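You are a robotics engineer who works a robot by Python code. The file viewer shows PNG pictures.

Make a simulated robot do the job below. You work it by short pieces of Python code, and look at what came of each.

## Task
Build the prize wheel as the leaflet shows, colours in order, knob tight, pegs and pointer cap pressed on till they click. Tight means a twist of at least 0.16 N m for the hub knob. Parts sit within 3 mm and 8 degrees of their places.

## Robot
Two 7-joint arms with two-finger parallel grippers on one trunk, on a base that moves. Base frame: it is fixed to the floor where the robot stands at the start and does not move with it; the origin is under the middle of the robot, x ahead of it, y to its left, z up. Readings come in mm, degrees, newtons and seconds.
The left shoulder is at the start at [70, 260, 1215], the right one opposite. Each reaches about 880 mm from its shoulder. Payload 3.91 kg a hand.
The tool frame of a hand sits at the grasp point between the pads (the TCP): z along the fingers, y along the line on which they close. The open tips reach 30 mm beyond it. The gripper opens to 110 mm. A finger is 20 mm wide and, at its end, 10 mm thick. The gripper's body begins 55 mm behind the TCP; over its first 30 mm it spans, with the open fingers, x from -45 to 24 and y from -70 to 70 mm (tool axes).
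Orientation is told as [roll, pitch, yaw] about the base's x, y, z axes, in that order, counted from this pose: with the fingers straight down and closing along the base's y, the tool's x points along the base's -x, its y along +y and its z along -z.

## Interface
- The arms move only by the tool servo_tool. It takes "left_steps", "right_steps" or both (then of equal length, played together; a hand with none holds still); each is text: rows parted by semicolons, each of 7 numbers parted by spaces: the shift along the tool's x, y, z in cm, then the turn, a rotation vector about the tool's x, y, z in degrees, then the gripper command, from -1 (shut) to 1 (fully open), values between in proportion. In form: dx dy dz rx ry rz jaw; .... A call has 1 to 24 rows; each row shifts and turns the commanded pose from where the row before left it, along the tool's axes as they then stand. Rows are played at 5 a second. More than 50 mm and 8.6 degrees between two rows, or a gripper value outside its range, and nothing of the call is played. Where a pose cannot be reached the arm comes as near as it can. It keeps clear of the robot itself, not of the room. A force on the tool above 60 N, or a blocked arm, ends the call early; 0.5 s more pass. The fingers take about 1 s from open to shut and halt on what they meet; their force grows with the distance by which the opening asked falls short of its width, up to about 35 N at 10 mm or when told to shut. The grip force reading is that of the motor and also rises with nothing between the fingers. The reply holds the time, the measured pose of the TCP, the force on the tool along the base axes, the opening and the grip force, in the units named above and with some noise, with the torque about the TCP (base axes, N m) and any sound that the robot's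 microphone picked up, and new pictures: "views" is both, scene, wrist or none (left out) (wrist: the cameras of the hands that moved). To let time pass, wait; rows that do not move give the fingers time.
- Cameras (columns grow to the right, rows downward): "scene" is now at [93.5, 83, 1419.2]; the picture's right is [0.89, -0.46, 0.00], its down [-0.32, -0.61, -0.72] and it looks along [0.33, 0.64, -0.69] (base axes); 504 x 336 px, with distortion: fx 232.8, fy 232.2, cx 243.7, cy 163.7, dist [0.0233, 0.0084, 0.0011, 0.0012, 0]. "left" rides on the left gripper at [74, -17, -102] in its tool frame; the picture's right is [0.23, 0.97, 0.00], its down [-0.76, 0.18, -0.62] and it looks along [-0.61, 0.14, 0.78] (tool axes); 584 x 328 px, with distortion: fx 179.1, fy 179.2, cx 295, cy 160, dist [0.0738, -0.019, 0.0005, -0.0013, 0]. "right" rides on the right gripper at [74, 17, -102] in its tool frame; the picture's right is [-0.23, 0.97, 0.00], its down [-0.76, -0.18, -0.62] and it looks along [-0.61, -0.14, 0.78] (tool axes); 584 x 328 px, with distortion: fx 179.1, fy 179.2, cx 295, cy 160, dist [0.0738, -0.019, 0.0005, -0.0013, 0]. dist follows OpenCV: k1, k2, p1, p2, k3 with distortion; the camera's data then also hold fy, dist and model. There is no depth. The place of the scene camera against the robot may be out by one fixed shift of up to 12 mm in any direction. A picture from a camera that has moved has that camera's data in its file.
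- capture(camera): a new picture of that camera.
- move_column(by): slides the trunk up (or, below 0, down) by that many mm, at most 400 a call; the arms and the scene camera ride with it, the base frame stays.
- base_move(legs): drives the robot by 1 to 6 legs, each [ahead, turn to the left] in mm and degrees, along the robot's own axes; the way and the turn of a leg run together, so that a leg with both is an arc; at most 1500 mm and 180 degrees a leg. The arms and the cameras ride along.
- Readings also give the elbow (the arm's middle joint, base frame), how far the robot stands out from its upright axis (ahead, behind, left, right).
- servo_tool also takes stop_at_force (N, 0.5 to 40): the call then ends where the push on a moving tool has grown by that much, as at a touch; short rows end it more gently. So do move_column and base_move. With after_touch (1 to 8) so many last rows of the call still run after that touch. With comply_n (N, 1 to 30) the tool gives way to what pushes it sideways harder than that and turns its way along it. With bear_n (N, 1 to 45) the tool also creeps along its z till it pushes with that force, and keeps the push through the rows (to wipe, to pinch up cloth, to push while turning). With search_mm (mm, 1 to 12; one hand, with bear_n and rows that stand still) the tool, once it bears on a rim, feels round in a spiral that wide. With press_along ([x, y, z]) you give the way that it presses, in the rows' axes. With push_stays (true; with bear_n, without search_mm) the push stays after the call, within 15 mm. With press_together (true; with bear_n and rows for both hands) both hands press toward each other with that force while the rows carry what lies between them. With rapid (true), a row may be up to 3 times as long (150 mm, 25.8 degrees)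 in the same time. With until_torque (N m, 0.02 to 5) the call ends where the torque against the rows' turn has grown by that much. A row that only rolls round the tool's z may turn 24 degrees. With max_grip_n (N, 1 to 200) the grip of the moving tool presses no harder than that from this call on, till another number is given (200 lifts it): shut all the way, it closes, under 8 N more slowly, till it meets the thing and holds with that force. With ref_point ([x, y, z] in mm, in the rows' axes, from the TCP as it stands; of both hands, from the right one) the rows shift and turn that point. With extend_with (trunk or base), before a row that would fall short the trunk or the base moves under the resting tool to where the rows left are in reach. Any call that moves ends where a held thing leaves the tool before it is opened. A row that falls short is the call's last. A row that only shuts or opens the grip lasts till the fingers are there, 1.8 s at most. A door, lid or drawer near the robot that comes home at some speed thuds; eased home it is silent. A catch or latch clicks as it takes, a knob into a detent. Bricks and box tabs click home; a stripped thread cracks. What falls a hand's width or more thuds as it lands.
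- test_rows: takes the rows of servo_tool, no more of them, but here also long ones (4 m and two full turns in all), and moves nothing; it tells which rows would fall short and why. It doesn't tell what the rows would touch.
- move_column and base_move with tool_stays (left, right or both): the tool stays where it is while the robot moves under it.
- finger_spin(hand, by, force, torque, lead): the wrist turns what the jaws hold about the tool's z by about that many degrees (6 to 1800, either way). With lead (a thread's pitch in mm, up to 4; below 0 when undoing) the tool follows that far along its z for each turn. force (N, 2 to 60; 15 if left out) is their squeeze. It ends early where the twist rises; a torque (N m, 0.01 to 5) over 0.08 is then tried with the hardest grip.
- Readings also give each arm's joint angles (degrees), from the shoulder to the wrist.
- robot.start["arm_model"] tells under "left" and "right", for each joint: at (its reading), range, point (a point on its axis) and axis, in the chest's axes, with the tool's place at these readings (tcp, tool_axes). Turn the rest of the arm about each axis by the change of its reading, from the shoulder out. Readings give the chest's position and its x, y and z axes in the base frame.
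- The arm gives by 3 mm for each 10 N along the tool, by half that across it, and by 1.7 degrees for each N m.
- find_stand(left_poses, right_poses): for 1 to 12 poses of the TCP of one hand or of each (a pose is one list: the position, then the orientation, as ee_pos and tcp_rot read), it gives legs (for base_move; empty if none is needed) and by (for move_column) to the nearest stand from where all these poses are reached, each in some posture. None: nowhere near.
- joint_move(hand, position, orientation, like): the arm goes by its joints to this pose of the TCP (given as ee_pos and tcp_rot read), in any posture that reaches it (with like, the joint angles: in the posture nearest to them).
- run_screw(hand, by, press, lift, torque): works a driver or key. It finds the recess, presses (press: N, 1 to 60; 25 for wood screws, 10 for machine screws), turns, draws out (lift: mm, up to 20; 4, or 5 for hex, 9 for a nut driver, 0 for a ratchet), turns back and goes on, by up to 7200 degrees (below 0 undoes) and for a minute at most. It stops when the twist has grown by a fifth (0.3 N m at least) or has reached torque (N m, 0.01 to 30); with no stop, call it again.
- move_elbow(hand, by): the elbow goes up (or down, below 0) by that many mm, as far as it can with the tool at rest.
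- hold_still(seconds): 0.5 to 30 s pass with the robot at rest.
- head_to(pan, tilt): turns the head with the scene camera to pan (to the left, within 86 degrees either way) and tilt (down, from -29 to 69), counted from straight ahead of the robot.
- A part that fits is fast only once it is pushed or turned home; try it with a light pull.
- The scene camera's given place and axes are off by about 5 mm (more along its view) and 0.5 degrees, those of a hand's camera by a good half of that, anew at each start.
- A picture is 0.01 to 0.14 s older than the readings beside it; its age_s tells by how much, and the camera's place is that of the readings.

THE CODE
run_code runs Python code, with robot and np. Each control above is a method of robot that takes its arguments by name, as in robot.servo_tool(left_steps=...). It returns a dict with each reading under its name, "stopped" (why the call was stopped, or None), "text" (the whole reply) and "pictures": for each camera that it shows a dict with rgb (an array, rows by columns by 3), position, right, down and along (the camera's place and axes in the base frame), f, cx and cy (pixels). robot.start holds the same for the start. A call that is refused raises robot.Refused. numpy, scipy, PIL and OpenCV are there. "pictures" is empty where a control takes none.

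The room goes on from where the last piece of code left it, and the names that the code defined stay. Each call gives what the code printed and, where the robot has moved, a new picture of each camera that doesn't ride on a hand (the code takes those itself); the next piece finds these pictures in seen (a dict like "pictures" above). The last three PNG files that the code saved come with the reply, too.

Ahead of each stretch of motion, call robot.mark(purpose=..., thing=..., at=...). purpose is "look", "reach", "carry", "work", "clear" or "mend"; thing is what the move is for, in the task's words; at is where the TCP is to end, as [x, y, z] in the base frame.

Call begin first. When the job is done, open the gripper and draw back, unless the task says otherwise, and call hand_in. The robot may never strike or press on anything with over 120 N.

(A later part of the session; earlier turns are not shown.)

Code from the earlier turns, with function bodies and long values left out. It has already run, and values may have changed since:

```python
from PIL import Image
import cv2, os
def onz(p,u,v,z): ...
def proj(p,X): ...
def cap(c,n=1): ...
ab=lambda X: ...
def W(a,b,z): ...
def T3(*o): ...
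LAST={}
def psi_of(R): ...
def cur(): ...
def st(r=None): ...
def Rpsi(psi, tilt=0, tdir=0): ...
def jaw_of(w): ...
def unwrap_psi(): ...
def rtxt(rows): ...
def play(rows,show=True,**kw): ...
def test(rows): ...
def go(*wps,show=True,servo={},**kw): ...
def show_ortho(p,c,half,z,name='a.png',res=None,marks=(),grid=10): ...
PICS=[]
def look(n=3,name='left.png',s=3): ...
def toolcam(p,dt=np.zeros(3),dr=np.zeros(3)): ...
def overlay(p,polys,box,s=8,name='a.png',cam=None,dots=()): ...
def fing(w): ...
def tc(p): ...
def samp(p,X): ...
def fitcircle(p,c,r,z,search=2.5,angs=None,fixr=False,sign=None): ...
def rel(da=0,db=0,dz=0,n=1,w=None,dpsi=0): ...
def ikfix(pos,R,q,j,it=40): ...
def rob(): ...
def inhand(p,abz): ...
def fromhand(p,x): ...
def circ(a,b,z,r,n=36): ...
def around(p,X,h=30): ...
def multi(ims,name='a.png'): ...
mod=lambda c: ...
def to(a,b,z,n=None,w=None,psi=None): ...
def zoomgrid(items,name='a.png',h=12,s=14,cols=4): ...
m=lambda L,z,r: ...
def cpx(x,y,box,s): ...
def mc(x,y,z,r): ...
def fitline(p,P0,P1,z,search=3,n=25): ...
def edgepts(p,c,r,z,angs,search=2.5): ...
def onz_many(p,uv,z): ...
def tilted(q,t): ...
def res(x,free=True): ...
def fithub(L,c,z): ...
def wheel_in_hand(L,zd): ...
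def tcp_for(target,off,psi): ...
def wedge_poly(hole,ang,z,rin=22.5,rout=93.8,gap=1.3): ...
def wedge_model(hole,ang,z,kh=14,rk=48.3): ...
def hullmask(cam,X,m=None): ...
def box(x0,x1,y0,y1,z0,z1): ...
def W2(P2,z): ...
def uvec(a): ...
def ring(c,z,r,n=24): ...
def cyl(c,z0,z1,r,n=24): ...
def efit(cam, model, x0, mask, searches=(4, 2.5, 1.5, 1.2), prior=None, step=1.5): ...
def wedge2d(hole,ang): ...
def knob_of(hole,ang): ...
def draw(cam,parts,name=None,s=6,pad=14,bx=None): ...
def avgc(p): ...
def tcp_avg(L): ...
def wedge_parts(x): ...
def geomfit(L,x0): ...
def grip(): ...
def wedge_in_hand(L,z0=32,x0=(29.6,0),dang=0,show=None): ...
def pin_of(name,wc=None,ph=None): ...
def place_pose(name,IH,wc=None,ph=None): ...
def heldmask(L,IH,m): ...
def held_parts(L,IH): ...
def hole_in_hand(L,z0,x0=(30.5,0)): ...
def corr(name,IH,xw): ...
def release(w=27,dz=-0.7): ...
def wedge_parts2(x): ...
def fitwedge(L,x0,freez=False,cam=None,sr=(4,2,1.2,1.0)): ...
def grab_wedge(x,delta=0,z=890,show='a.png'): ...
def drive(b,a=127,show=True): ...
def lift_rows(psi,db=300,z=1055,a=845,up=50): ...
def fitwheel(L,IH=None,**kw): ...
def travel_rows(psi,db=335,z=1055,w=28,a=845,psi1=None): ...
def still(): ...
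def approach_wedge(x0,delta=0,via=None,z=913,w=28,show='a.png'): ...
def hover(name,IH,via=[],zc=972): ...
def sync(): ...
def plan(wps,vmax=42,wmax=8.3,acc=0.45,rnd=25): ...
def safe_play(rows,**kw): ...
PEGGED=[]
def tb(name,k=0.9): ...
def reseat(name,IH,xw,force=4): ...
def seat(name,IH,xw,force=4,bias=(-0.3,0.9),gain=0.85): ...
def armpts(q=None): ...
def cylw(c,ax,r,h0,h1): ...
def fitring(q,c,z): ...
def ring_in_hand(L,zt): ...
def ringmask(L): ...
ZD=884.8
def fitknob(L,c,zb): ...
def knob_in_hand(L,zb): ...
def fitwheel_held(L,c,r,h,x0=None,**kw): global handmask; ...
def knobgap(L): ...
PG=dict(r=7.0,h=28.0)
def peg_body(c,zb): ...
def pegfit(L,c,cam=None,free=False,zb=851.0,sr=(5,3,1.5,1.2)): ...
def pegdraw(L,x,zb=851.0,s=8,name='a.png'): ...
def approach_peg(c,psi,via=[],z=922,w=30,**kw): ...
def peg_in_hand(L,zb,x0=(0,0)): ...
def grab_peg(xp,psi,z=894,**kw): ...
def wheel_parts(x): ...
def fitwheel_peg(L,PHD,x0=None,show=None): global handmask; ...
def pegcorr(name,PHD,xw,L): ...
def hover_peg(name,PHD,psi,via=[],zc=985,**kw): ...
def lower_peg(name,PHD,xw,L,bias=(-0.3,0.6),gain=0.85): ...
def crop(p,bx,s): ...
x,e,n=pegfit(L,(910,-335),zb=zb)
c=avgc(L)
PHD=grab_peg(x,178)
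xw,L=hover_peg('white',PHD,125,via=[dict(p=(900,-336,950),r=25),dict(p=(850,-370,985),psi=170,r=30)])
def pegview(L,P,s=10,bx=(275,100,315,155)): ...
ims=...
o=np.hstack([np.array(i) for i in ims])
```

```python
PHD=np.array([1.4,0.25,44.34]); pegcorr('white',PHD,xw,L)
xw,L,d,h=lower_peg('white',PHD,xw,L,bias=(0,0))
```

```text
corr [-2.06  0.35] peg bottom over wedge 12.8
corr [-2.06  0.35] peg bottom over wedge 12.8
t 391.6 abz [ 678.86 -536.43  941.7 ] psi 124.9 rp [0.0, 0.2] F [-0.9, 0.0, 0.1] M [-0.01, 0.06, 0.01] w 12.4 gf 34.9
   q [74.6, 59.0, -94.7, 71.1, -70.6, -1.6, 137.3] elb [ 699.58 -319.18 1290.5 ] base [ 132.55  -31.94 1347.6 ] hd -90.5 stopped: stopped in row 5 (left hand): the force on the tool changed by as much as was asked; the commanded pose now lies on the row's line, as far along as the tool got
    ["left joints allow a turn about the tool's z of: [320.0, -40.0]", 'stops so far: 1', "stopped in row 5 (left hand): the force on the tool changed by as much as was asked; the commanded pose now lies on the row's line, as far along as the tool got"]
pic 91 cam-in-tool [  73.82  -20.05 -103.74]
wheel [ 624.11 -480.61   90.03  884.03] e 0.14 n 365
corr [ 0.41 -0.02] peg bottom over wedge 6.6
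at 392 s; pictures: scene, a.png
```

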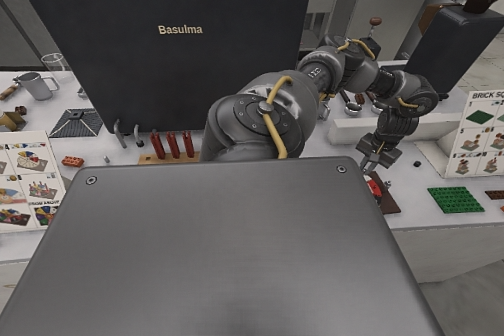

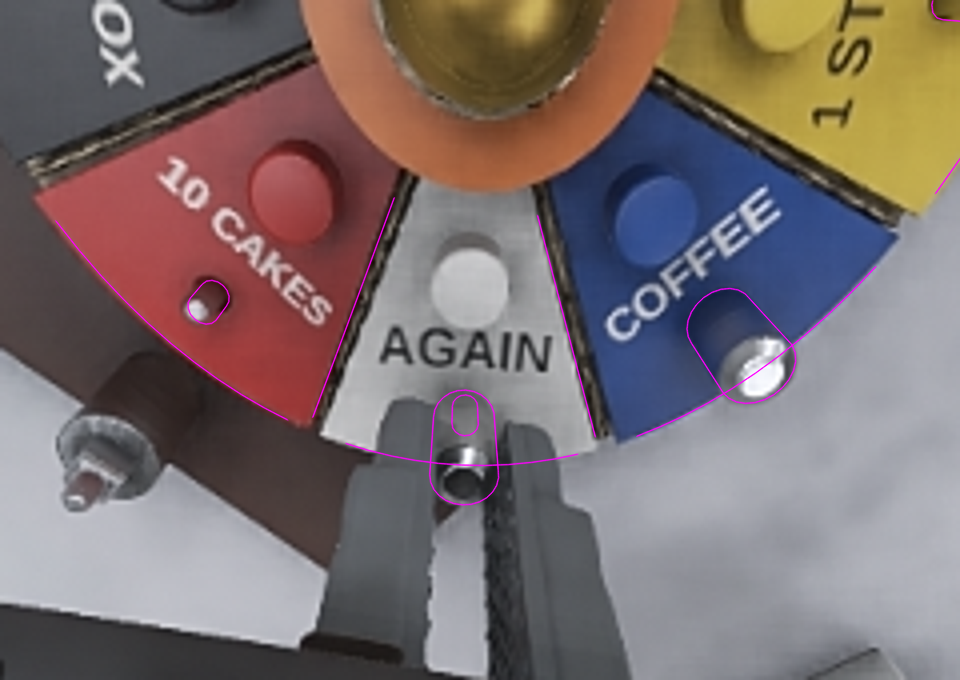

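```python
robot.mark(purpose='work',thing='peg (press till it clicks)',at=list(map(float,W(678.9,-536.4,934))))
r=play(still()*6,bear_n=20)
```

```text
t 393.0 abz [ 678.29 -536.64  934.3 ] psi 124.9 rp [0.0, -0.2] F [-1.2, 1.0, 19.8] M [-0.04, 0.08, 0.0] w 12.5 gf 34.9
   q [73.4, 58.4, -94.6, 69.6, -69.3, -1.5, 136.5] elb [ 697.28 -320.59 1283.  ] base [ 131.54  -30.56 1350.  ] hd -90.5 stopped: None
    ["left joints allow a turn about the tool's z of: [320.0, -40.0]", 'heard: snap', 'stops so far: 1']
at 393 s; pictures: scene
```

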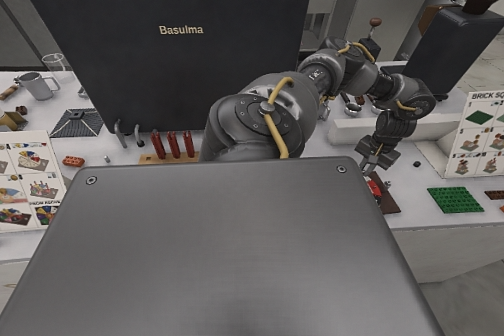

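```python
def pullcheck(dz=14.5):
    r=play(rel(0,0,dz-3,3)+rel(0,0,3,2)+still()*2); print('mean F',LAST['left_mean force']); return r
r=pullcheck()
L=look(name=None); x2=fitwheel_peg(L,PHD,x0=xw,show='a.png')
```

```text
t 394.5 abz [ 678.79 -536.7   938.1 ] psi 124.9 rp [0.0, 0.0] F [-1.9, -0.9, -2.0] M [-0.03, 0.05, 0.05] w 12.4 gf 35.3
   q [74.0, 58.9, -94.1, 70.7, -70.4, -1.9, 137.0] elb [ 696.22 -315.45 1285.7 ] base [ 134.47  -32.7  1348.5 ] hd -90.5 stopped: None
    ["left joints allow a turn about the tool's z of: [320.0, -40.0]", 'stops so far: 1']
mean F [-2.3, -0.61, -2.3]
pic 92 cam-in-tool [  72.19  -17.26 -103.  ]
wheel [ 624.95 -482.51   91.69  883.42] e 0.16 n 341
at 395 s; pictures: scene, a.png
```

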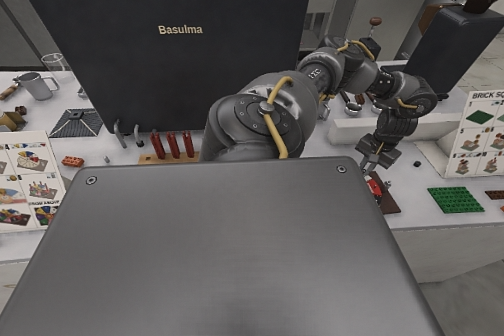

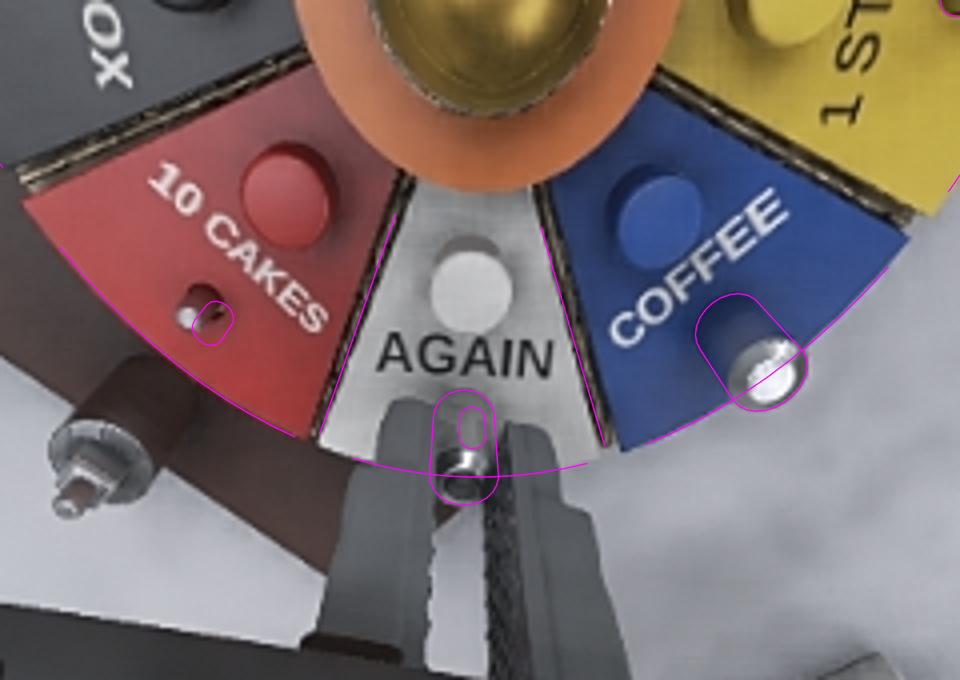

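```python
robot.mark(purpose='clear',thing='peg',at=list(map(float,W(679,-537,985))))
release(w=26,dz=-2.5); PEGGED.append('white')
assert LAST['left_grip_width']>17, LAST['left_grip_width']
robot.mark(purpose='reach',thing='peg',at=list(map(float,W(921,24,894))))
rows=plan([dict(p=(679,-537,985),r=25),dict(p=(850,-395,1030),psi=178,w=30)],acc=0.45)
safe_play(rows)
print(rob())
```

```text
t 397.9 abz [ 847.82 -396.69 1028.9 ] psi 178.0 rp [0.1, 0.3] F [-0.2, 0.0, -0.9] M [-0.02, 0.01, -0.01] w 32.5 gf 0.0
   q [76.2, 83.0, -85.1, 69.4, -81.2, 1.7, 164.9] elb [ 764.15 -181.79 1334.2 ] base [ 134.52  -32.79 1348.5 ] hd -90.5 stopped: None
    ["left joints allow a turn about the tool's z of: [340.0, 0.0]", 'stops so far: 1']
(np.float64(134.51921139624346), np.float64(-32.78645704147916), np.float64(-90.36193720738585))
at 398 s; pictures: scene
```

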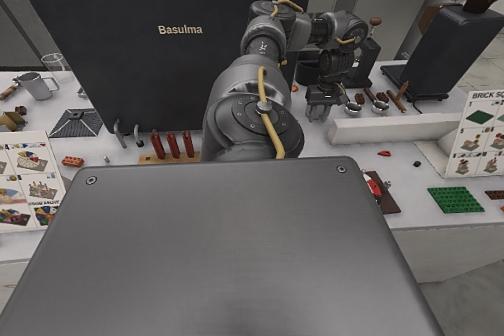

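```python
drive(338,a=133); sync(); L=look(name='left.png',s=2); print(rob())
```

```text
drive -371 1.19 -> a about 133
t 400.7 abz [ 854.05  -22.32 1031.1 ] psi 178.9 rp [0.0, 0.0] F [0.3, 0.4, 0.1] M [-0.02, 0.01, 0.01] w 29.7 gf 0.1
   q [76.1, 83.0, -85.0, 69.5, -81.1, 1.5, 165.0] elb [ 763.81  192.21 1334.5 ] base [ 131.58  334.01 1349.  ] hd -89.4 stopped: None
    ['stops so far: 1']
sync [-0.33 -0.34 -0.4 ]
pic 93 cam-in-tool [  73.71  -17.32 -102.67]
(np.float64(131.57955795961686), np.float64(334.00859259478915), np.float64(-89.59227650166639))
at 401 s; pictures: scene, left.png
```

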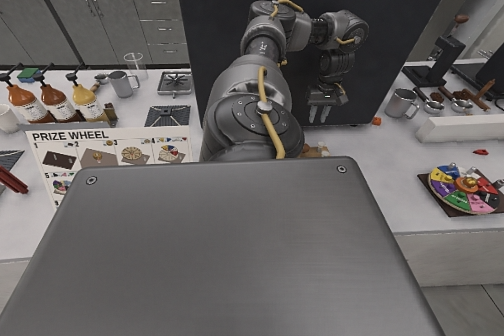

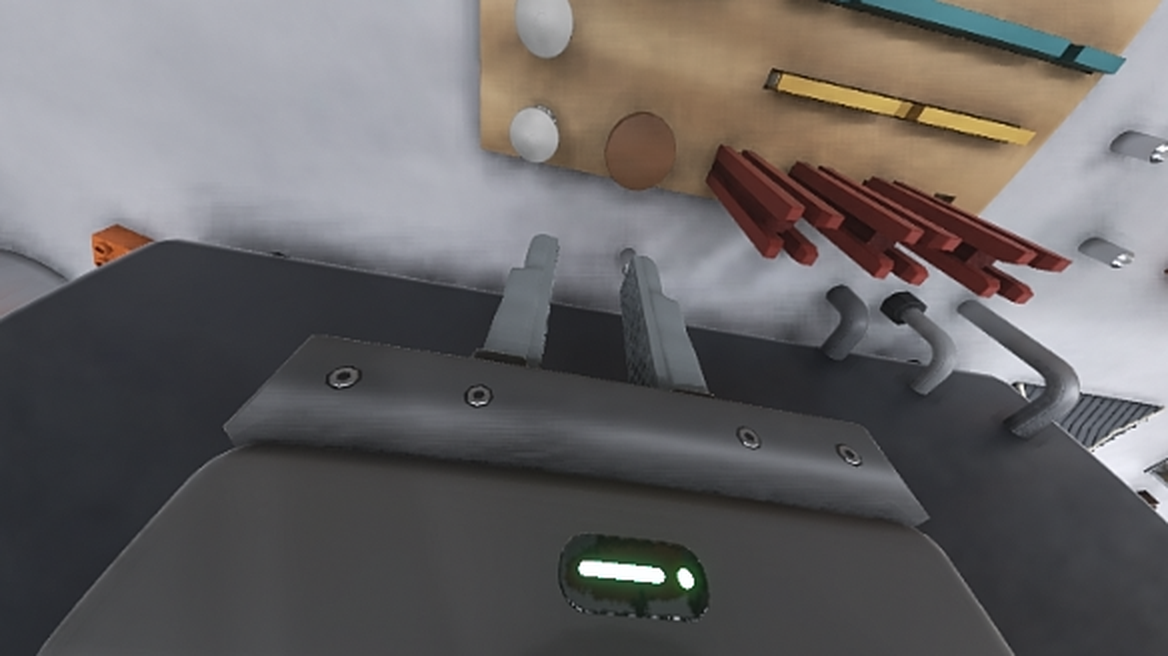

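```python
c=avgc(L); crop(L,(280,40,480,200),6).save('a.png')
for nm,uv in dict(b1=(361,73),b2=(354,90),b3=(376,75)).items(): print(nm,[ab(onz(c,*uv,z)).round(0) for z in (860,870)])
for nm,uv in dict(t1=(397,107),t2=(385,124),t3=(416,109),t4=(403,129)).items(): print(nm,[ab(onz(c,*uv,z)).round(0) for z in (940,960,975,990)])
print('disc',[ab(onz(c,320,75,z)).round(0) for z in (870,890,910)])
print('peg',ab(onz(c,314,128,851)))
print('P4',ab(onz(c,545,124,851)),ab(onz(c,561,130,878)))
print('P5',ab(onz(c,562,71,851)),ab(onz(c,580,77,878)))
print('machine',ab(onz(c,100,122,868)),ab(onz(c,245,146,868)),ab(onz(c,380,169,868)),ab(onz(c,490,187,868)))
```

```text
b1 [array([821.,  65., 860.]), array([820.,  61., 870.])]
b2 [array([844.,  65., 860.]), array([842.,  61., 870.])]
b3 [array([820.,  86., 860.]), array([818.,  82., 870.])]
t1 [array([833.,  89., 940.]), array([827.,  76., 960.]), array([823.,  66., 975.]), array([819.,  56., 990.])]
t2 [array([854.,  87., 940.]), array([847.,  74., 960.]), array([841.,  65., 975.]), array([835.,  55., 990.])]
t3 [array([831., 111., 940.]), array([826.,  95., 960.]), array([821.,  84., 975.]), array([817.,  73., 990.])]
t4 [array([856., 111., 940.]), array([848.,  96., 960.]), array([842.,  85., 975.]), array([836.,  73., 990.])]
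disc [array([833.,   8., 870.]), array([829.,   4., 890.]), array([824.,   1., 910.])]
peg [921.57  26.2  851.  ]
P4 [838.38 398.11 851.  ] [835.76 390.9  878.  ]
P5 [767.09 339.18 851.  ] [768.34 334.53 878.  ]
machine [ 975.68 -307.69  868.  ] [973.9  -88.96 868.  ] [973.8  173.71 868.  ] [972.1  410.76 868.  ]
at 401 s; pictures: a.png
```

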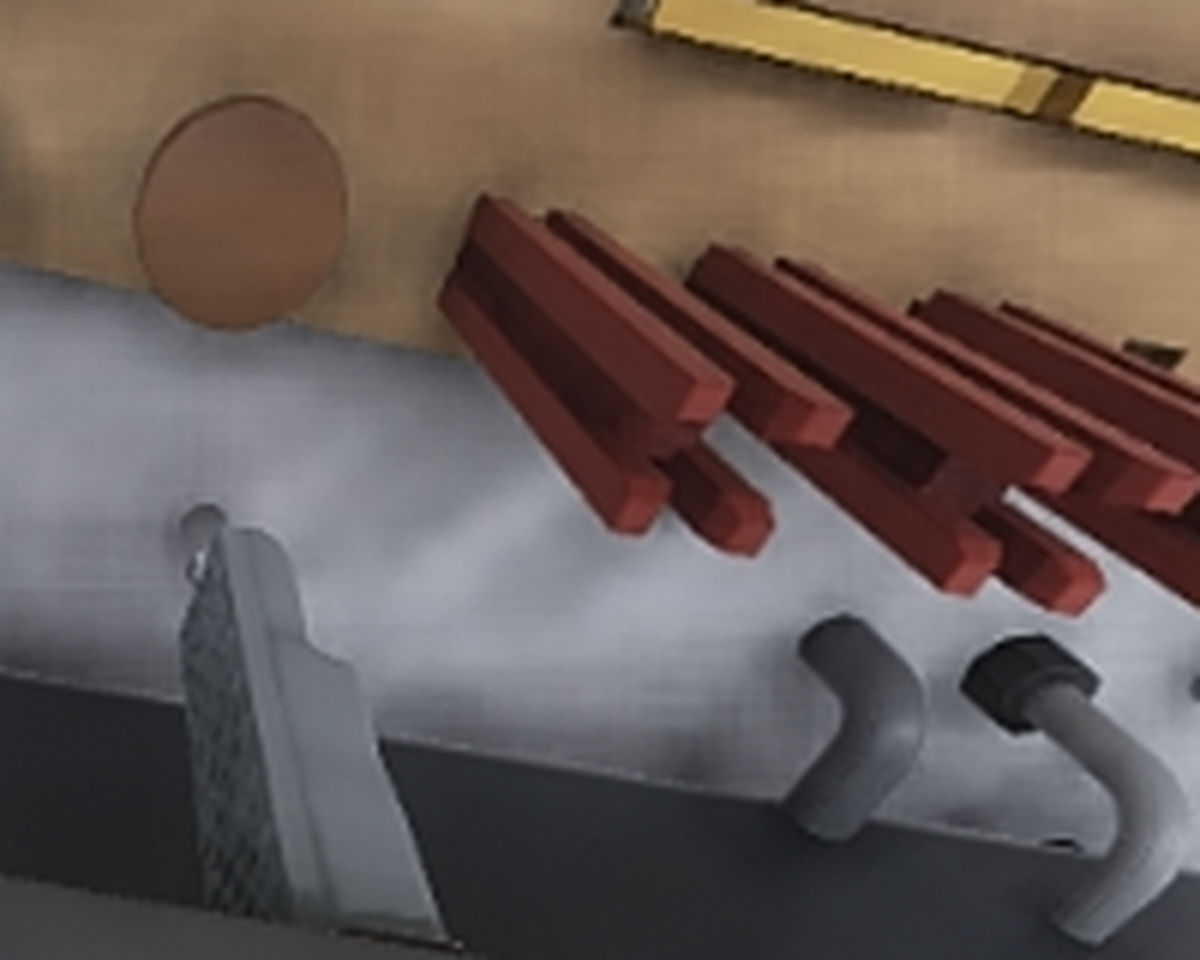

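```python
S=cap('scene',6); p,R=cur()
pts=np.array([[74,-17,-102],[74,30,-102],[74,-60,-102],[100,-17,-102],[0,0,0],[0,0,30],[0,60,-55],[0,-60,-55],[74,-17,-80],[24,0,-55],[-45,0,-55]],float)
uv=proj(S,p+pts@R.T); bx=(280,0,380,130); s=8
im=np.array(crop(S,bx,s)).astype(float); im=(255*(im/255)**0.6).astype('u1').copy()
for k,(u,v) in enumerate(uv):
    q=(int((u-bx[0]+.5)*s),int((v-bx[1]+.5)*s)); cv2.circle(im,q,3,(255,0,255),-1); cv2.putText(im,str(k),(q[0]+4,q[1]),0,0.5,(255,255,0),1)
Image.fromarray(im).save('a.png')
```

```text
at 401 s; pictures: a.png
```

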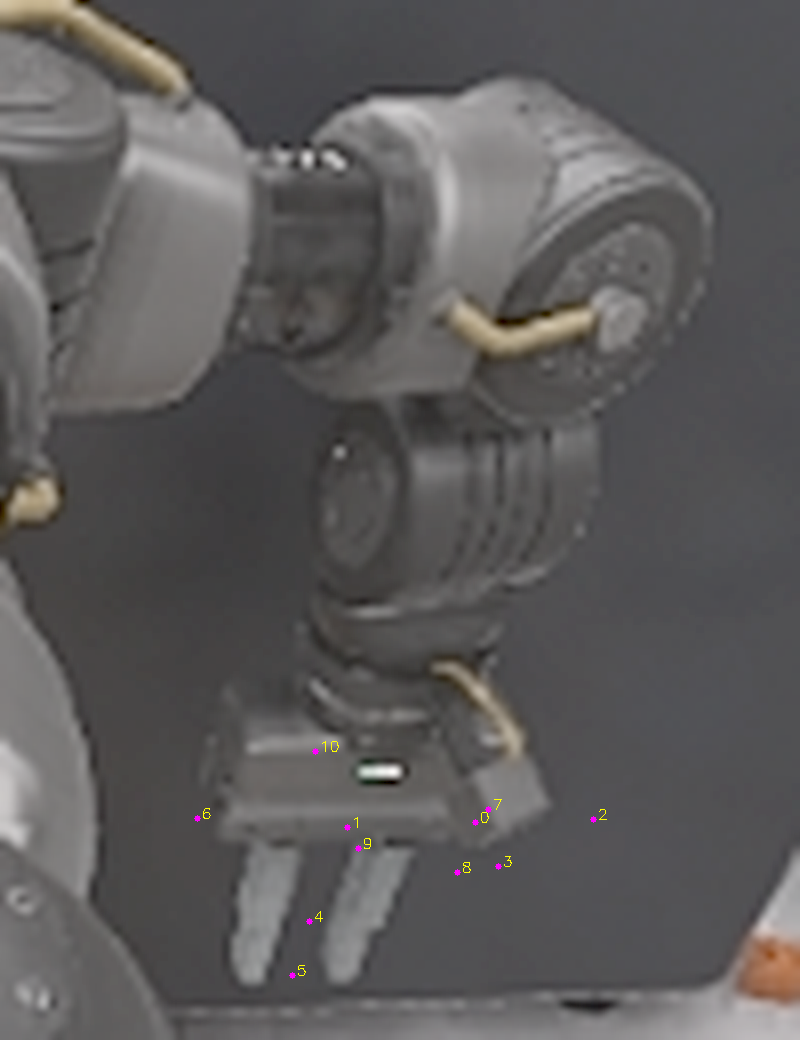

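```python
def TK(psi,tl): return dict(psi=psi,tilt=tl,tdir=psi+180) if tl else dict(psi=psi)
def tcp_for3(t,P,psi,tl): return ab(W(*t)-Rpsi(psi,tl,psi+180)@np.array(P,float))
def grab_peg(xp,psi,tl=0,z=894):
    off=(z-870)*np.tan(np.radians(tl))*uvec(psi)
    play(plan([dict(p=(xp[0]+off[0],xp[1]+off[1],z),**TK(psi,tl))],acc=0.35)+grip()); L=look(name=None)
    zb=851+ab(L['tp'])[2]-ab(tcp_avg(L))[2]; P=inhand(L,(xp[0],xp[1],zb)); print('from the counter fit',P); P[1]=0.25
    Image.fromarray(pegview(L,P)).save('b.png')
    assert 10<LAST['left_grip_width']<16
    return P
def hover_peg(name,PHD,psi,via=[],zc=985,tl=0):
    pin,_=pin_of(name); T=tcp_for3((pin[0],pin[1],ZD+15.3+5),PHD,psi,tl)
    safe_play(plan(via+[dict(p=(T[0],T[1],zc),r=20,**TK(psi,tl)),dict(p=tuple(T),**TK(psi,tl))],acc=0.4)+still())
    L=look(name=None); xw=fitwheel_peg(L,PHD,show='a.png'); pegcorr(name,PHD,xw,L); Image.fromarray(pegview(L,PHD)).save('b.png'); return xw,L
def press(n=20):
    p,R=cur(); d=R.T@np.array([0,0,-1.])
    kw={} if d[2]>0.999 else dict(press_along=[float(v) for v in d])
    return play(still()*6,bear_n=n,**kw)
rows=plan([dict(p=(895,18,985),r=30,**TK(180,12)),dict(p=(910,25,924),w=30,**TK(180,12))],acc=0.4)
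print(robot.test_rows(left_steps=rtxt(rows))['text'])
safe_play(rows+still()); L=look(name='left.png',s=2)
zb=851+ab(L['tp'])[2]-ab(tcp_avg(L))[2]
x,e,n=pegfit(L,(921.5,25.5),zb=zb); print(x,e,n); pegdraw(L,x,zb,6)
```

```text
every row is in reach
t 402.5 abz [909.34  23.99 922.  ] psi 179.9 rp [-0.1, -12.1] F [-0.1, -0.1, 0.5] M [0.01, 0.0, 0.0] w 29.7 gf 0.2
   q [58.8, 83.1, -93.5, 68.0, -53.7, -3.0, 167.5] elb [ 767.66  204.94 1307.8 ] base [ 132.32  331.67 1348.  ] hd -89.4 stopped: None
    ["left joints allow a turn about the tool's z of: [340.0, 0.0]", 'stops so far: 1']
pic 94 cam-in-tool [  73.07  -17.58 -103.28]
[917.48  25.07] 0.09 40
at 403 s; pictures: scene, left.png, a.png
```

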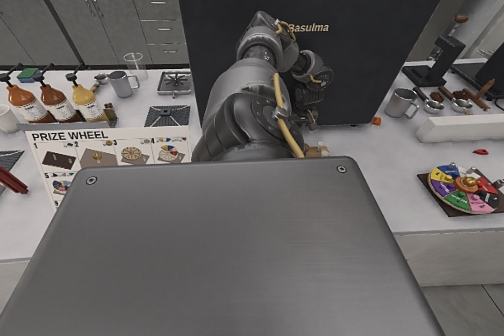

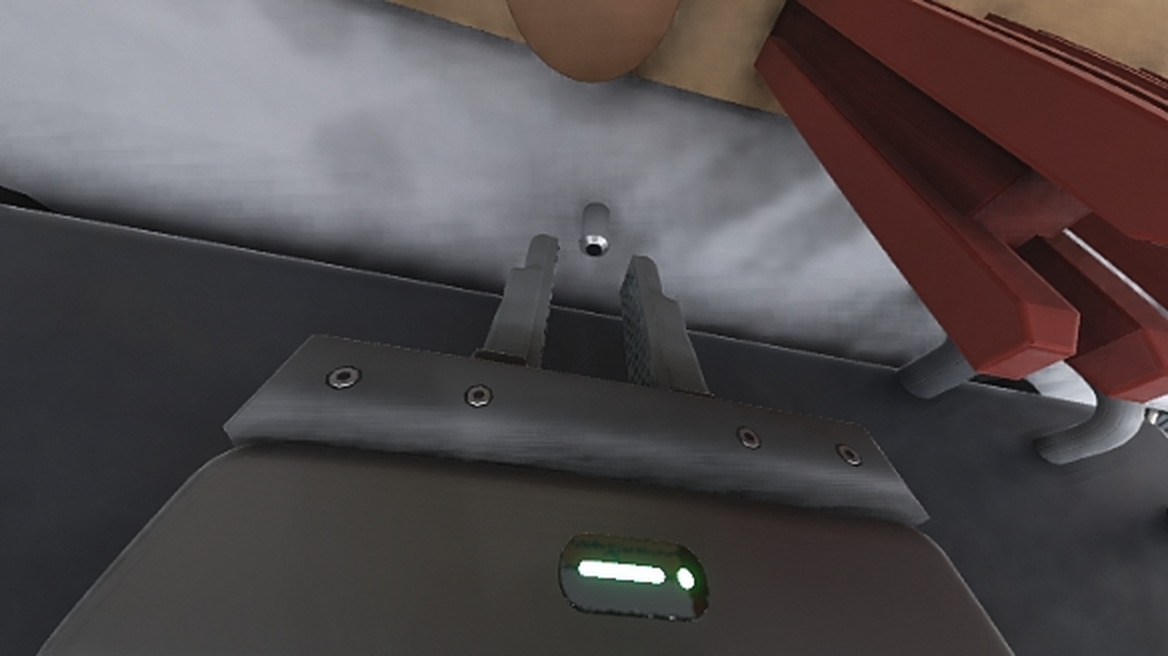

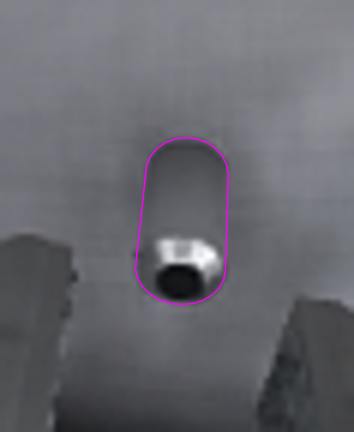

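```python
d=[(z,ab(onz(avgc(PICS[93]),318,95,z))[:2].round(0),ab(onz(avgc(PICS[94]),297,41,z))[:2].round(0)) for z in (880,900,920,940,960)]
for k in d: print(k)
zt=min(d,key=lambda k:abs(k[1][0]-k[2][0]))[0]; print(zt)
if zt<=920: PHD=grab_peg(x,180,12)
```

```text
(880, array([856.,  11.]), array([854.,  11.]))
(900, array([850.,   7.]), array([847.,  10.]))
(920, array([844.,   3.]), array([841.,   9.]))
(940, array([837.,  -1.]), array([835.,   9.]))
(960, array([831.,  -5.]), array([828.,   8.]))
880
t 404.2 abz [913.39  24.32 896.4 ] psi 179.9 rp [-0.1, -12.1] F [0.6, 0.5, -0.2] M [0.02, 0.01, 0.0] w 12.8 gf 35.1
   q [55.2, 80.1, -94.5, 63.4, -49.4, -0.8, 167.3] elb [ 760.57  189.01 1293.3 ] base [ 132.32  331.67 1348.  ] hd -89.4 stopped: None
    ["left joints allow a turn about the tool's z of: [350.0, 0.0]", 'stops so far: 1']
pic 95 cam-in-tool [  72.09  -19.53 -102.04]
from the counter fit [ 5.57  0.84 45.47]
at 404 s; pictures: scene, b.png
```

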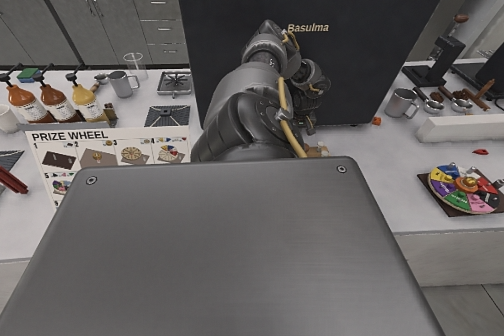

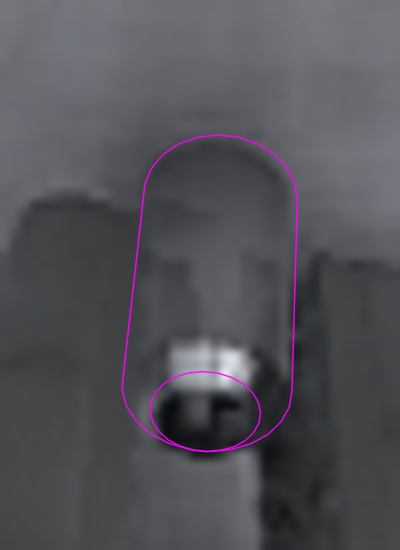

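```python
PHD=np.array([4.8,0.25,45.4])
robot.mark(purpose='carry',thing='peg',at=list(map(float,W(*pin_of('red')[0],935))))
safe_play(plan([dict(p=(905,20,975),r=30,**TK(180,12)),dict(p=(830,-70,1030),**TK(150,12))]))
drive(5,a=131); sync()
```

```text
t 406.0 abz [ 831.99  -67.92 1029.9 ] psi 150.2 rp [0.1, -11.7] F [-0.3, -1.0, -0.8] M [-0.02, 0.04, -0.03] w 12.8 gf 35.2
   q [71.7, 82.3, -80.1, 82.0, -75.5, -11.4, 148.5] elb [ 765.92  187.66 1326.8 ] base [ 132.43  331.27 1348.  ] hd -89.4 stopped: None
    ["left joints allow a turn about the tool's z of: [320.0, -20.0]", 'stops so far: 1']
drive 326 -1.3 -> a about 131
t 408.8 abz [ 825.56 -393.85 1030.5 ] psi 149.5 rp [-0.1, -11.8] F [-0.4, 0.3, 0.5] M [0.0, -0.02, 0.03] w 12.8 gf 35.4
   q [71.7, 82.3, -80.1, 81.9, -75.4, -11.3, 148.6] elb [ 763.08 -136.71 1328.1 ] base [ 132.91   16.92 1348.7 ] hd -90.2 stopped: None
    ['stops so far: 1']
sync [ 0.25 -1.45  0.39]
at 409 s; pictures: scene
```

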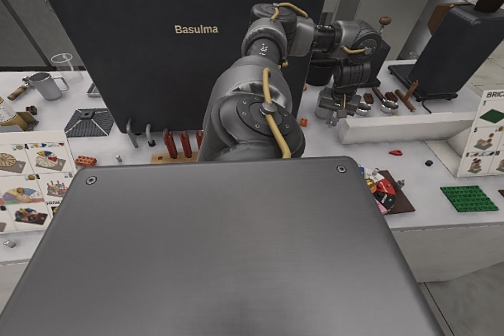

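```python
WC=np.array([623.2,-481.2]); PH=90.1
xw,L=hover_peg('red',PHD,90,tl=12)
```

```text
t 411.4 abz [ 620.63 -553.06  950.8 ] psi 90.1 rp [-0.2, -11.9] F [0.2, 0.3, 0.2] M [0.02, -0.01, -0.01] w 12.8 gf 34.2
   q [70.6, 56.3, -85.1, 76.5, -64.9, -11.4, 107.5] elb [ 690.51 -283.31 1269.8 ] base [ 132.82   14.23 1345.2 ] hd -90.2 stopped: None
    ["left joints allow a turn about the tool's z of: [300.0, -70.0]", 'stops so far: 1']
pic 96 cam-in-tool [  72.18  -17.49 -101.81]
wheel [ 624.   -481.37   90.3   884.25] e 0.15 n 512
corr [ 3.67 -0.65] peg bottom over wedge 14.4
at 411 s; pictures: scene, a.png, b.png
```

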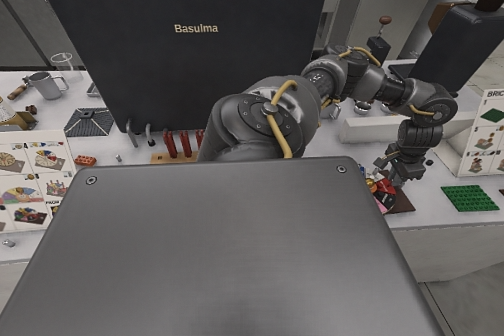

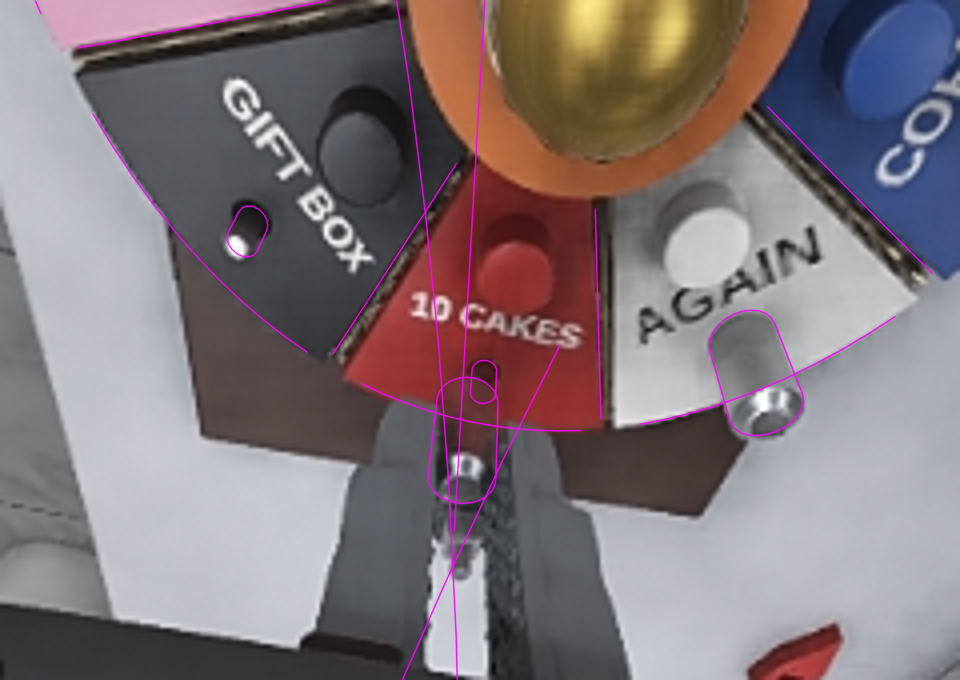

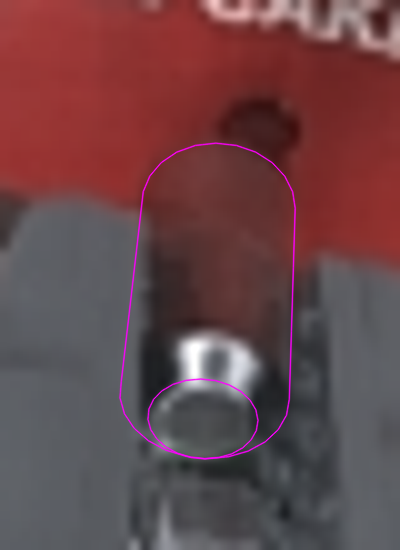

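```python
xw,L,d,h=lower_peg('red',PHD,xw,L,bias=(0,0),gain=0.85)
```

```text
corr [ 3.67 -0.65] peg bottom over wedge 14.4
t 413.1 abz [ 627.1  -554.57  940.9 ] psi 90.2 rp [-0.3, -11.8] F [-0.5, 0.9, 0.7] M [0.02, 0.0, 0.0] w 12.8 gf 35.0
   q [69.5, 56.0, -85.2, 74.5, -63.6, -10.9, 105.8] elb [ 685.36 -282.54 1266.6 ] base [ 132.94   14.42 1345.1 ] hd -90.2 stopped: stopped in row 6 (left hand): the force on the tool changed by as much as was asked; the commanded pose now lies on the row's line, as far along as the tool got
    ["left joints allow a turn about the tool's z of: [300.0, -70.0]", 'stops so far: 1', "stopped in row 6 (left hand): the force on the tool changed by as much as was asked; the commanded pose now lies on the row's line, as far along as the tool got"]
pic 97 cam-in-tool [  73.84  -18.85 -103.39]
wheel [ 624.15 -481.77   92.21  883.7 ] e 0.16 n 557
corr [-0.02  0.44] peg bottom over wedge 5.1
at 413 s; pictures: scene, a.png
```

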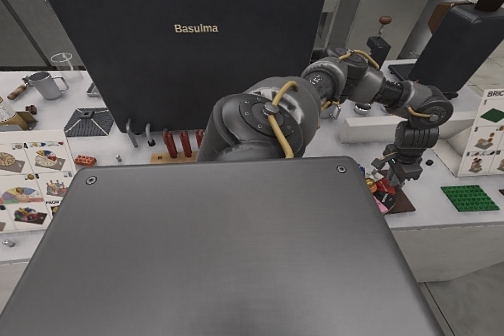

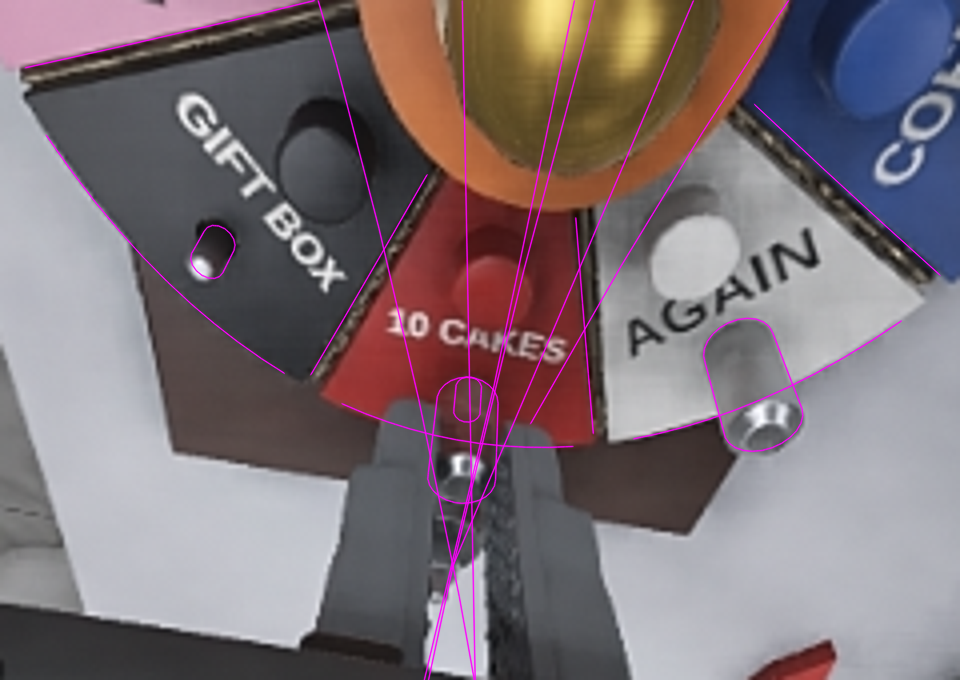

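```python
robot.mark(purpose='work',thing='peg (press till it clicks)',at=list(map(float,W(627,-554.6,935))))
r=press()
if 'snap' in r['text']:
    r=pullcheck(); L=look(name=None); x2=fitwheel_peg(L,PHD,x0=xw,show='a.png')
```

```text
t 414.4 abz [ 625.13 -553.51  934.3 ] psi 90.2 rp [-0.1, -12.2] F [-1.0, 2.5, 18.1] M [0.08, 0.04, -0.03] w 12.9 gf 35.5
   q [68.6, 55.4, -85.1, 73.4, -62.2, -11.1, 105.2] elb [ 685.98 -281.39 1258.6 ] base [ 131.29   17.96 1345.5 ] hd -90.2 stopped: None
    ["left joints allow a turn about the tool's z of: [300.0, -70.0]", 'heard: snap', 'stops so far: 1']
t 416.2 abz [ 627.43 -554.74  939.4 ] psi 90.1 rp [-0.1, -11.9] F [-0.7, 0.1, -1.7] M [0.02, -0.02, 0.01] w 12.8 gf 35.0
   q [69.1, 55.9, -84.6, 74.3, -63.5, -11.1, 105.5] elb [ 687.93 -280.98 1263.2 ] base [ 132.34   15.69 1345.4 ] hd -90.2 stopped: None
    ["left joints allow a turn about the tool's z of: [300.0, -70.0]", 'stops so far: 1']
mean F [0.04, 0.28, -1.77]
pic 98 cam-in-tool [  72.47  -17.69 -101.7 ]
wheel [ 624.03 -481.45   92.74  885.74] e 0.17 n 505
at 416 s; pictures: scene, a.png
```

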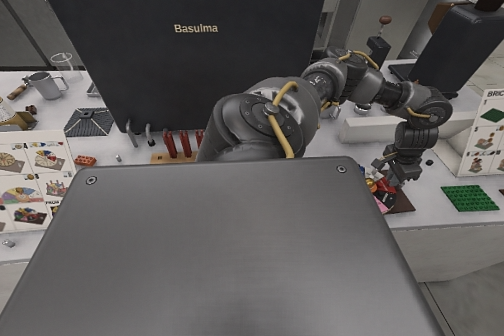

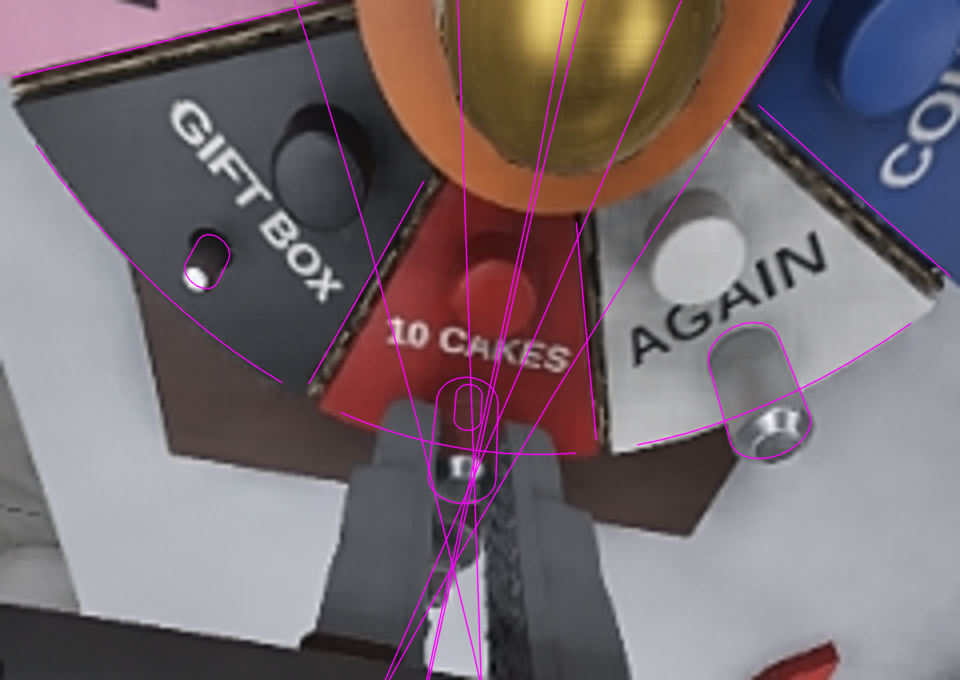

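```python
robot.mark(purpose='clear',thing='peg',at=list(map(float,W(627,-550,985))))
release(w=26,dz=-2.0); PEGGED.append('red'); PH=92.4; WC=np.array([623.6,-481.3])
assert LAST['left_grip_width']>17, LAST['left_grip_width']
robot.mark(purpose='reach',thing='peg',at=list(map(float,W(768,338,894))))
rows=plan([dict(p=(627,-548,990),r=25,**TK(90,10)),dict(p=(815,-385,1045),psi=-90,w=30)],wmax=8.4)
print(len(rows)); safe_play(rows)
```

```text
24
t 422.4 abz [ 814.13 -387.21 1046.7 ] psi -89.9 rp [-0.1, -0.1] F [0.2, -1.0, 0.1] M [0.0, 0.01, -0.02] w 29.7 gf 0.0
   q [92.6, 79.1, -100.8, 73.5, -82.4, 2.7, -95.0] elb [ 758.92 -162.12 1341.8 ] base [ 133.57   15.35 1343.9 ] hd -90.2 stopped: None
    ["left joints allow a turn about the tool's z of: [80.0, -260.0]", 'stops so far: 1']
at 422 s; pictures: scene
```

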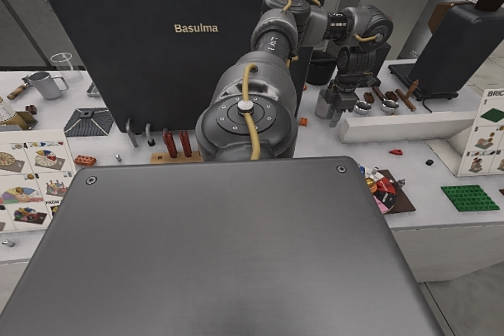

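```python
drive(670,a=132); sync(); L=look(name='left.png',s=2); print(rob())
```

```text
drive -655 1.26 -> a about 132
t 426.3 abz [ 823.11  296.79 1046.  ] psi -88.8 rp [-0.1, -0.3] F [-0.1, 0.1, -0.8] M [-0.03, 0.03, -0.05] w 29.7 gf 0.1
   q [92.6, 79.1, -100.8, 73.5, -82.4, 2.7, -95.0] elb [ 759.87  522.29 1343.4 ] base [ 131.79  685.02 1345.1 ] hd -89.2 stopped: None
    ['stops so far: 1']
sync [-2.19 -0.11  0.36]
pic 99 cam-in-tool [  73.62  -16.47 -102.92]
(np.float64(131.79466289770096), np.float64(685.0195521528428), np.float64(-89.28453539527369))
at 426 s; pictures: scene, left.png
```

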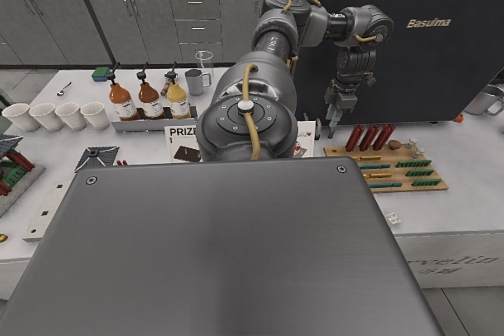

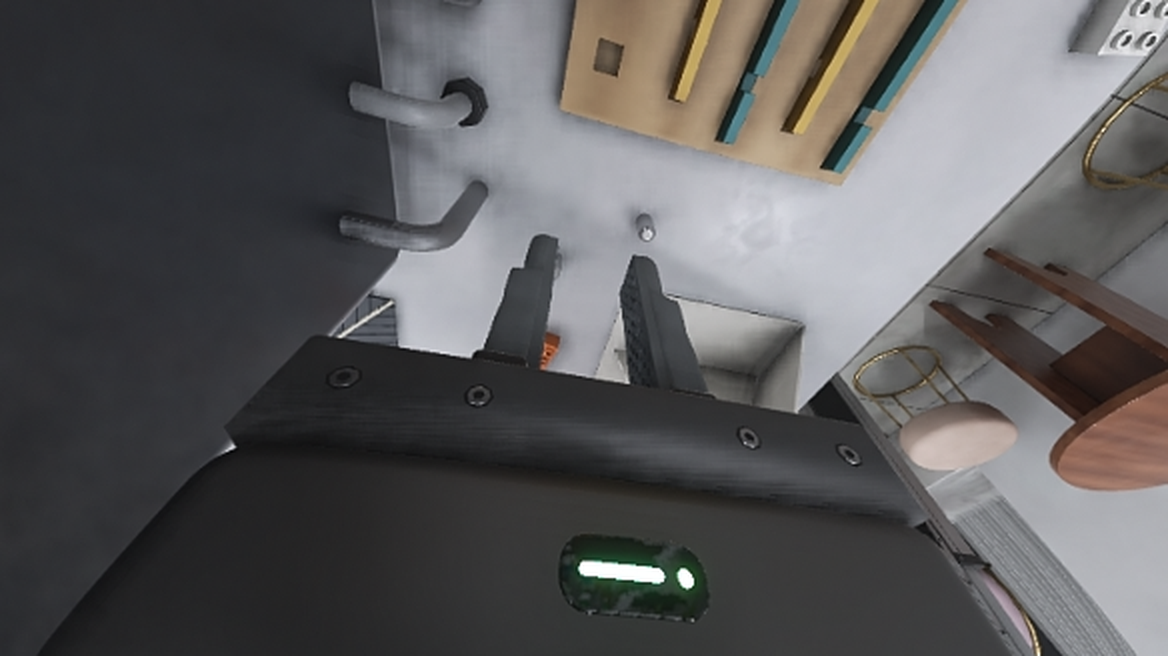

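```python
c=avgc(L); crop(L,(220,70,420,220),6).save('a.png')
x,e,n=pegfit(L,(768,338),cam=c); print('P5',x,e,n)
for nm,uv in dict(f1=(401,163),f2=(333,147),f3=(317,144),hose3=(240,95),hose2=(232,52),board=(281,54),P4=(277,129)).items(): print(nm,ab(onz(c,*uv,851)).round(0))
print('leaflet front edge', [ab(onz(c,398,205,z)).round(0) for z in (900,930,960)])
print('hose3 bend',[ab(onz(c,218,120,z)).round(0) for z in (920,940,960)], 'root',[ab(onz(c,172,114,z)).round(0) for z in (920,940,960)])
```

```text
P5 [764.58 334.19] 0.15 32
f1 [560. 406. 851.]
f2 [715. 403. 851.]
f3 [749. 404. 851.]
hose3 [903. 344. 851.]
hose2 [917. 286. 851.]
board [849. 270. 851.]
P4 [833. 390. 851.]
leaflet front edge [array([541., 482., 900.]), array([577., 451., 930.]), array([613., 420., 960.])]
hose3 bend [array([916., 358., 920.]), array([910., 346., 940.]), array([903., 335., 960.])] root [array([974., 365., 920.]), array([963., 353., 940.]), array([951., 340., 960.])]
at 426 s; pictures: a.png
```

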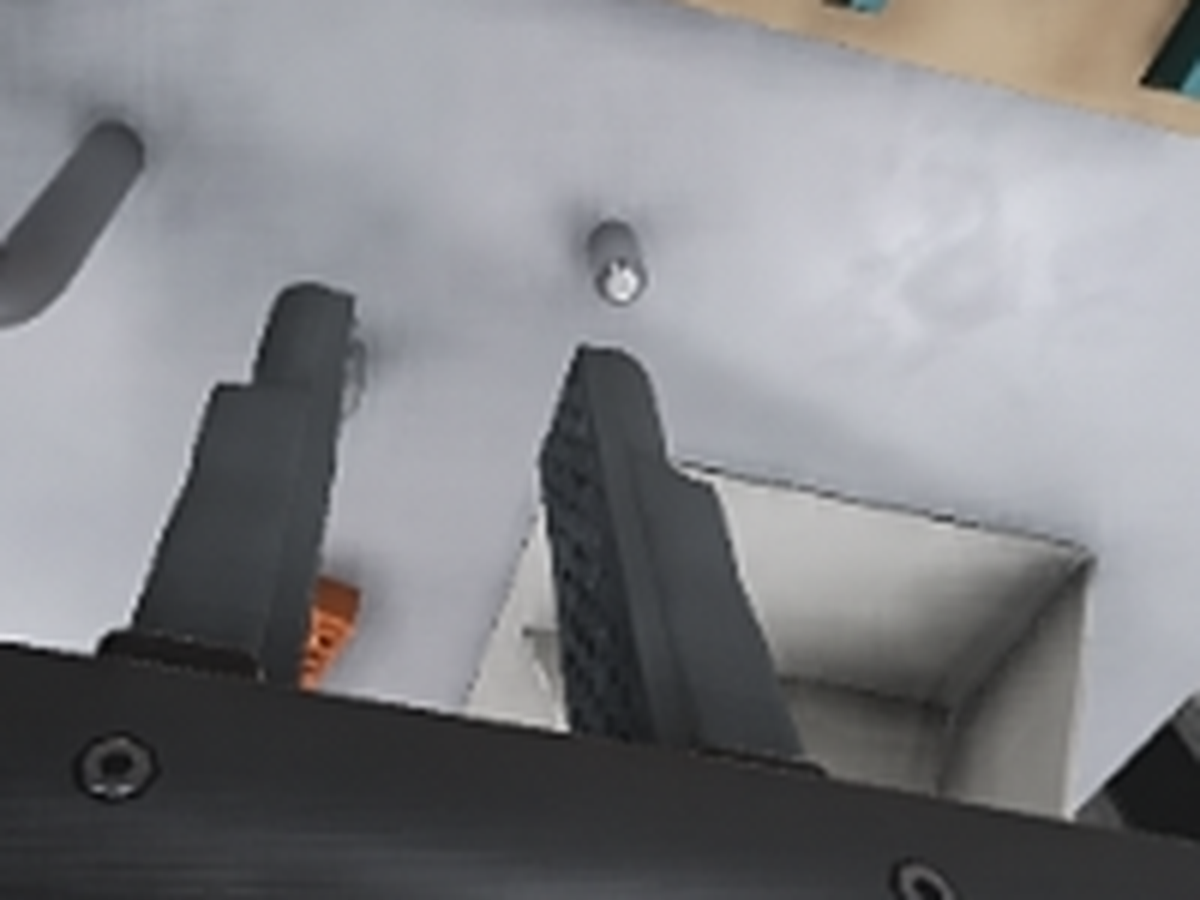

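```python
x=approach_peg((764.6,334.2),-90,via=[dict(p=(768,328,985),psi=-90,r=30)]); print(x)
```

```text
t 428.0 abz [765.09 334.57 921.  ] psi -90.0 rp [0.0, -0.1] F [-0.3, 0.1, 0.1] M [-0.01, -0.01, 0.0] w 29.7 gf 0.1
   q [74.0, 80.0, -105.7, 87.1, -58.5, -1.2, -83.6] elb [ 760.78  531.87 1311.1 ] base [ 131.82  684.57 1344.7 ] hd -89.2 stopped: None
    ["left joints allow a turn about the tool's z of: [90.0, -250.0]", 'stops so far: 1']
pic 100 cam-in-tool [  73.14  -17.78 -102.13]
peg [763.88 333.17] 0.09 38
[763.88 333.17]
at 428 s; pictures: scene, a.png
```

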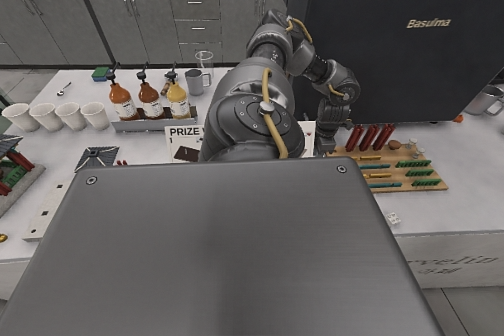

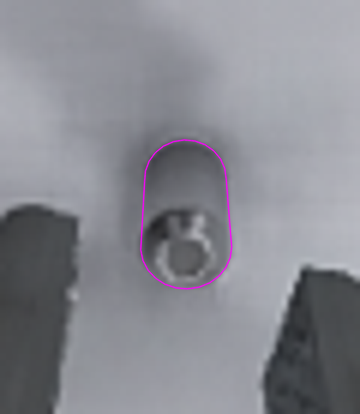

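```python
PHD=grab_peg(x,-90)
robot.mark(purpose='carry',thing='peg',at=list(map(float,W(*pin_of('purple')[0],935))))
safe_play(plan([dict(p=(764,330,960),r=30),dict(p=(765,272,1030),psi=-90)]))
```

```text
t 429.6 abz [763.84 332.72 893.4 ] psi -90.0 rp [0.1, -0.2] F [-0.1, -0.9, 0.3] M [0.01, 0.0, 0.01] w 12.3 gf 35.1
   q [70.2, 77.5, -106.7, 84.2, -53.9, -0.7, -83.6] elb [ 754.72  518.58 1298.  ] base [ 132.04  684.58 1344.7 ] hd -89.2 stopped: None
    ["left joints allow a turn about the tool's z of: [90.0, -260.0]", 'stops so far: 1']
pic 101 cam-in-tool [  73.35  -16.9  -103.49]
from the counter fit [-0.29 -0.12 43.15]
t 431.2 abz [ 766.26  271.99 1031.6 ] psi -90.0 rp [0.0, 0.0] F [0.4, -0.7, 0.1] M [0.0, 0.03, -0.02] w 12.3 gf 35.2
   q [89.9, 76.1, -100.1, 82.1, -79.9, 1.4, -84.7] elb [ 753.31  501.95 1338.1 ] base [ 131.99  684.67 1344.8 ] hd -89.2 stopped: None
    ["left joints allow a turn about the tool's z of: [90.0, -250.0]", 'stops so far: 1']
at 431 s; pictures: scene, b.png
```

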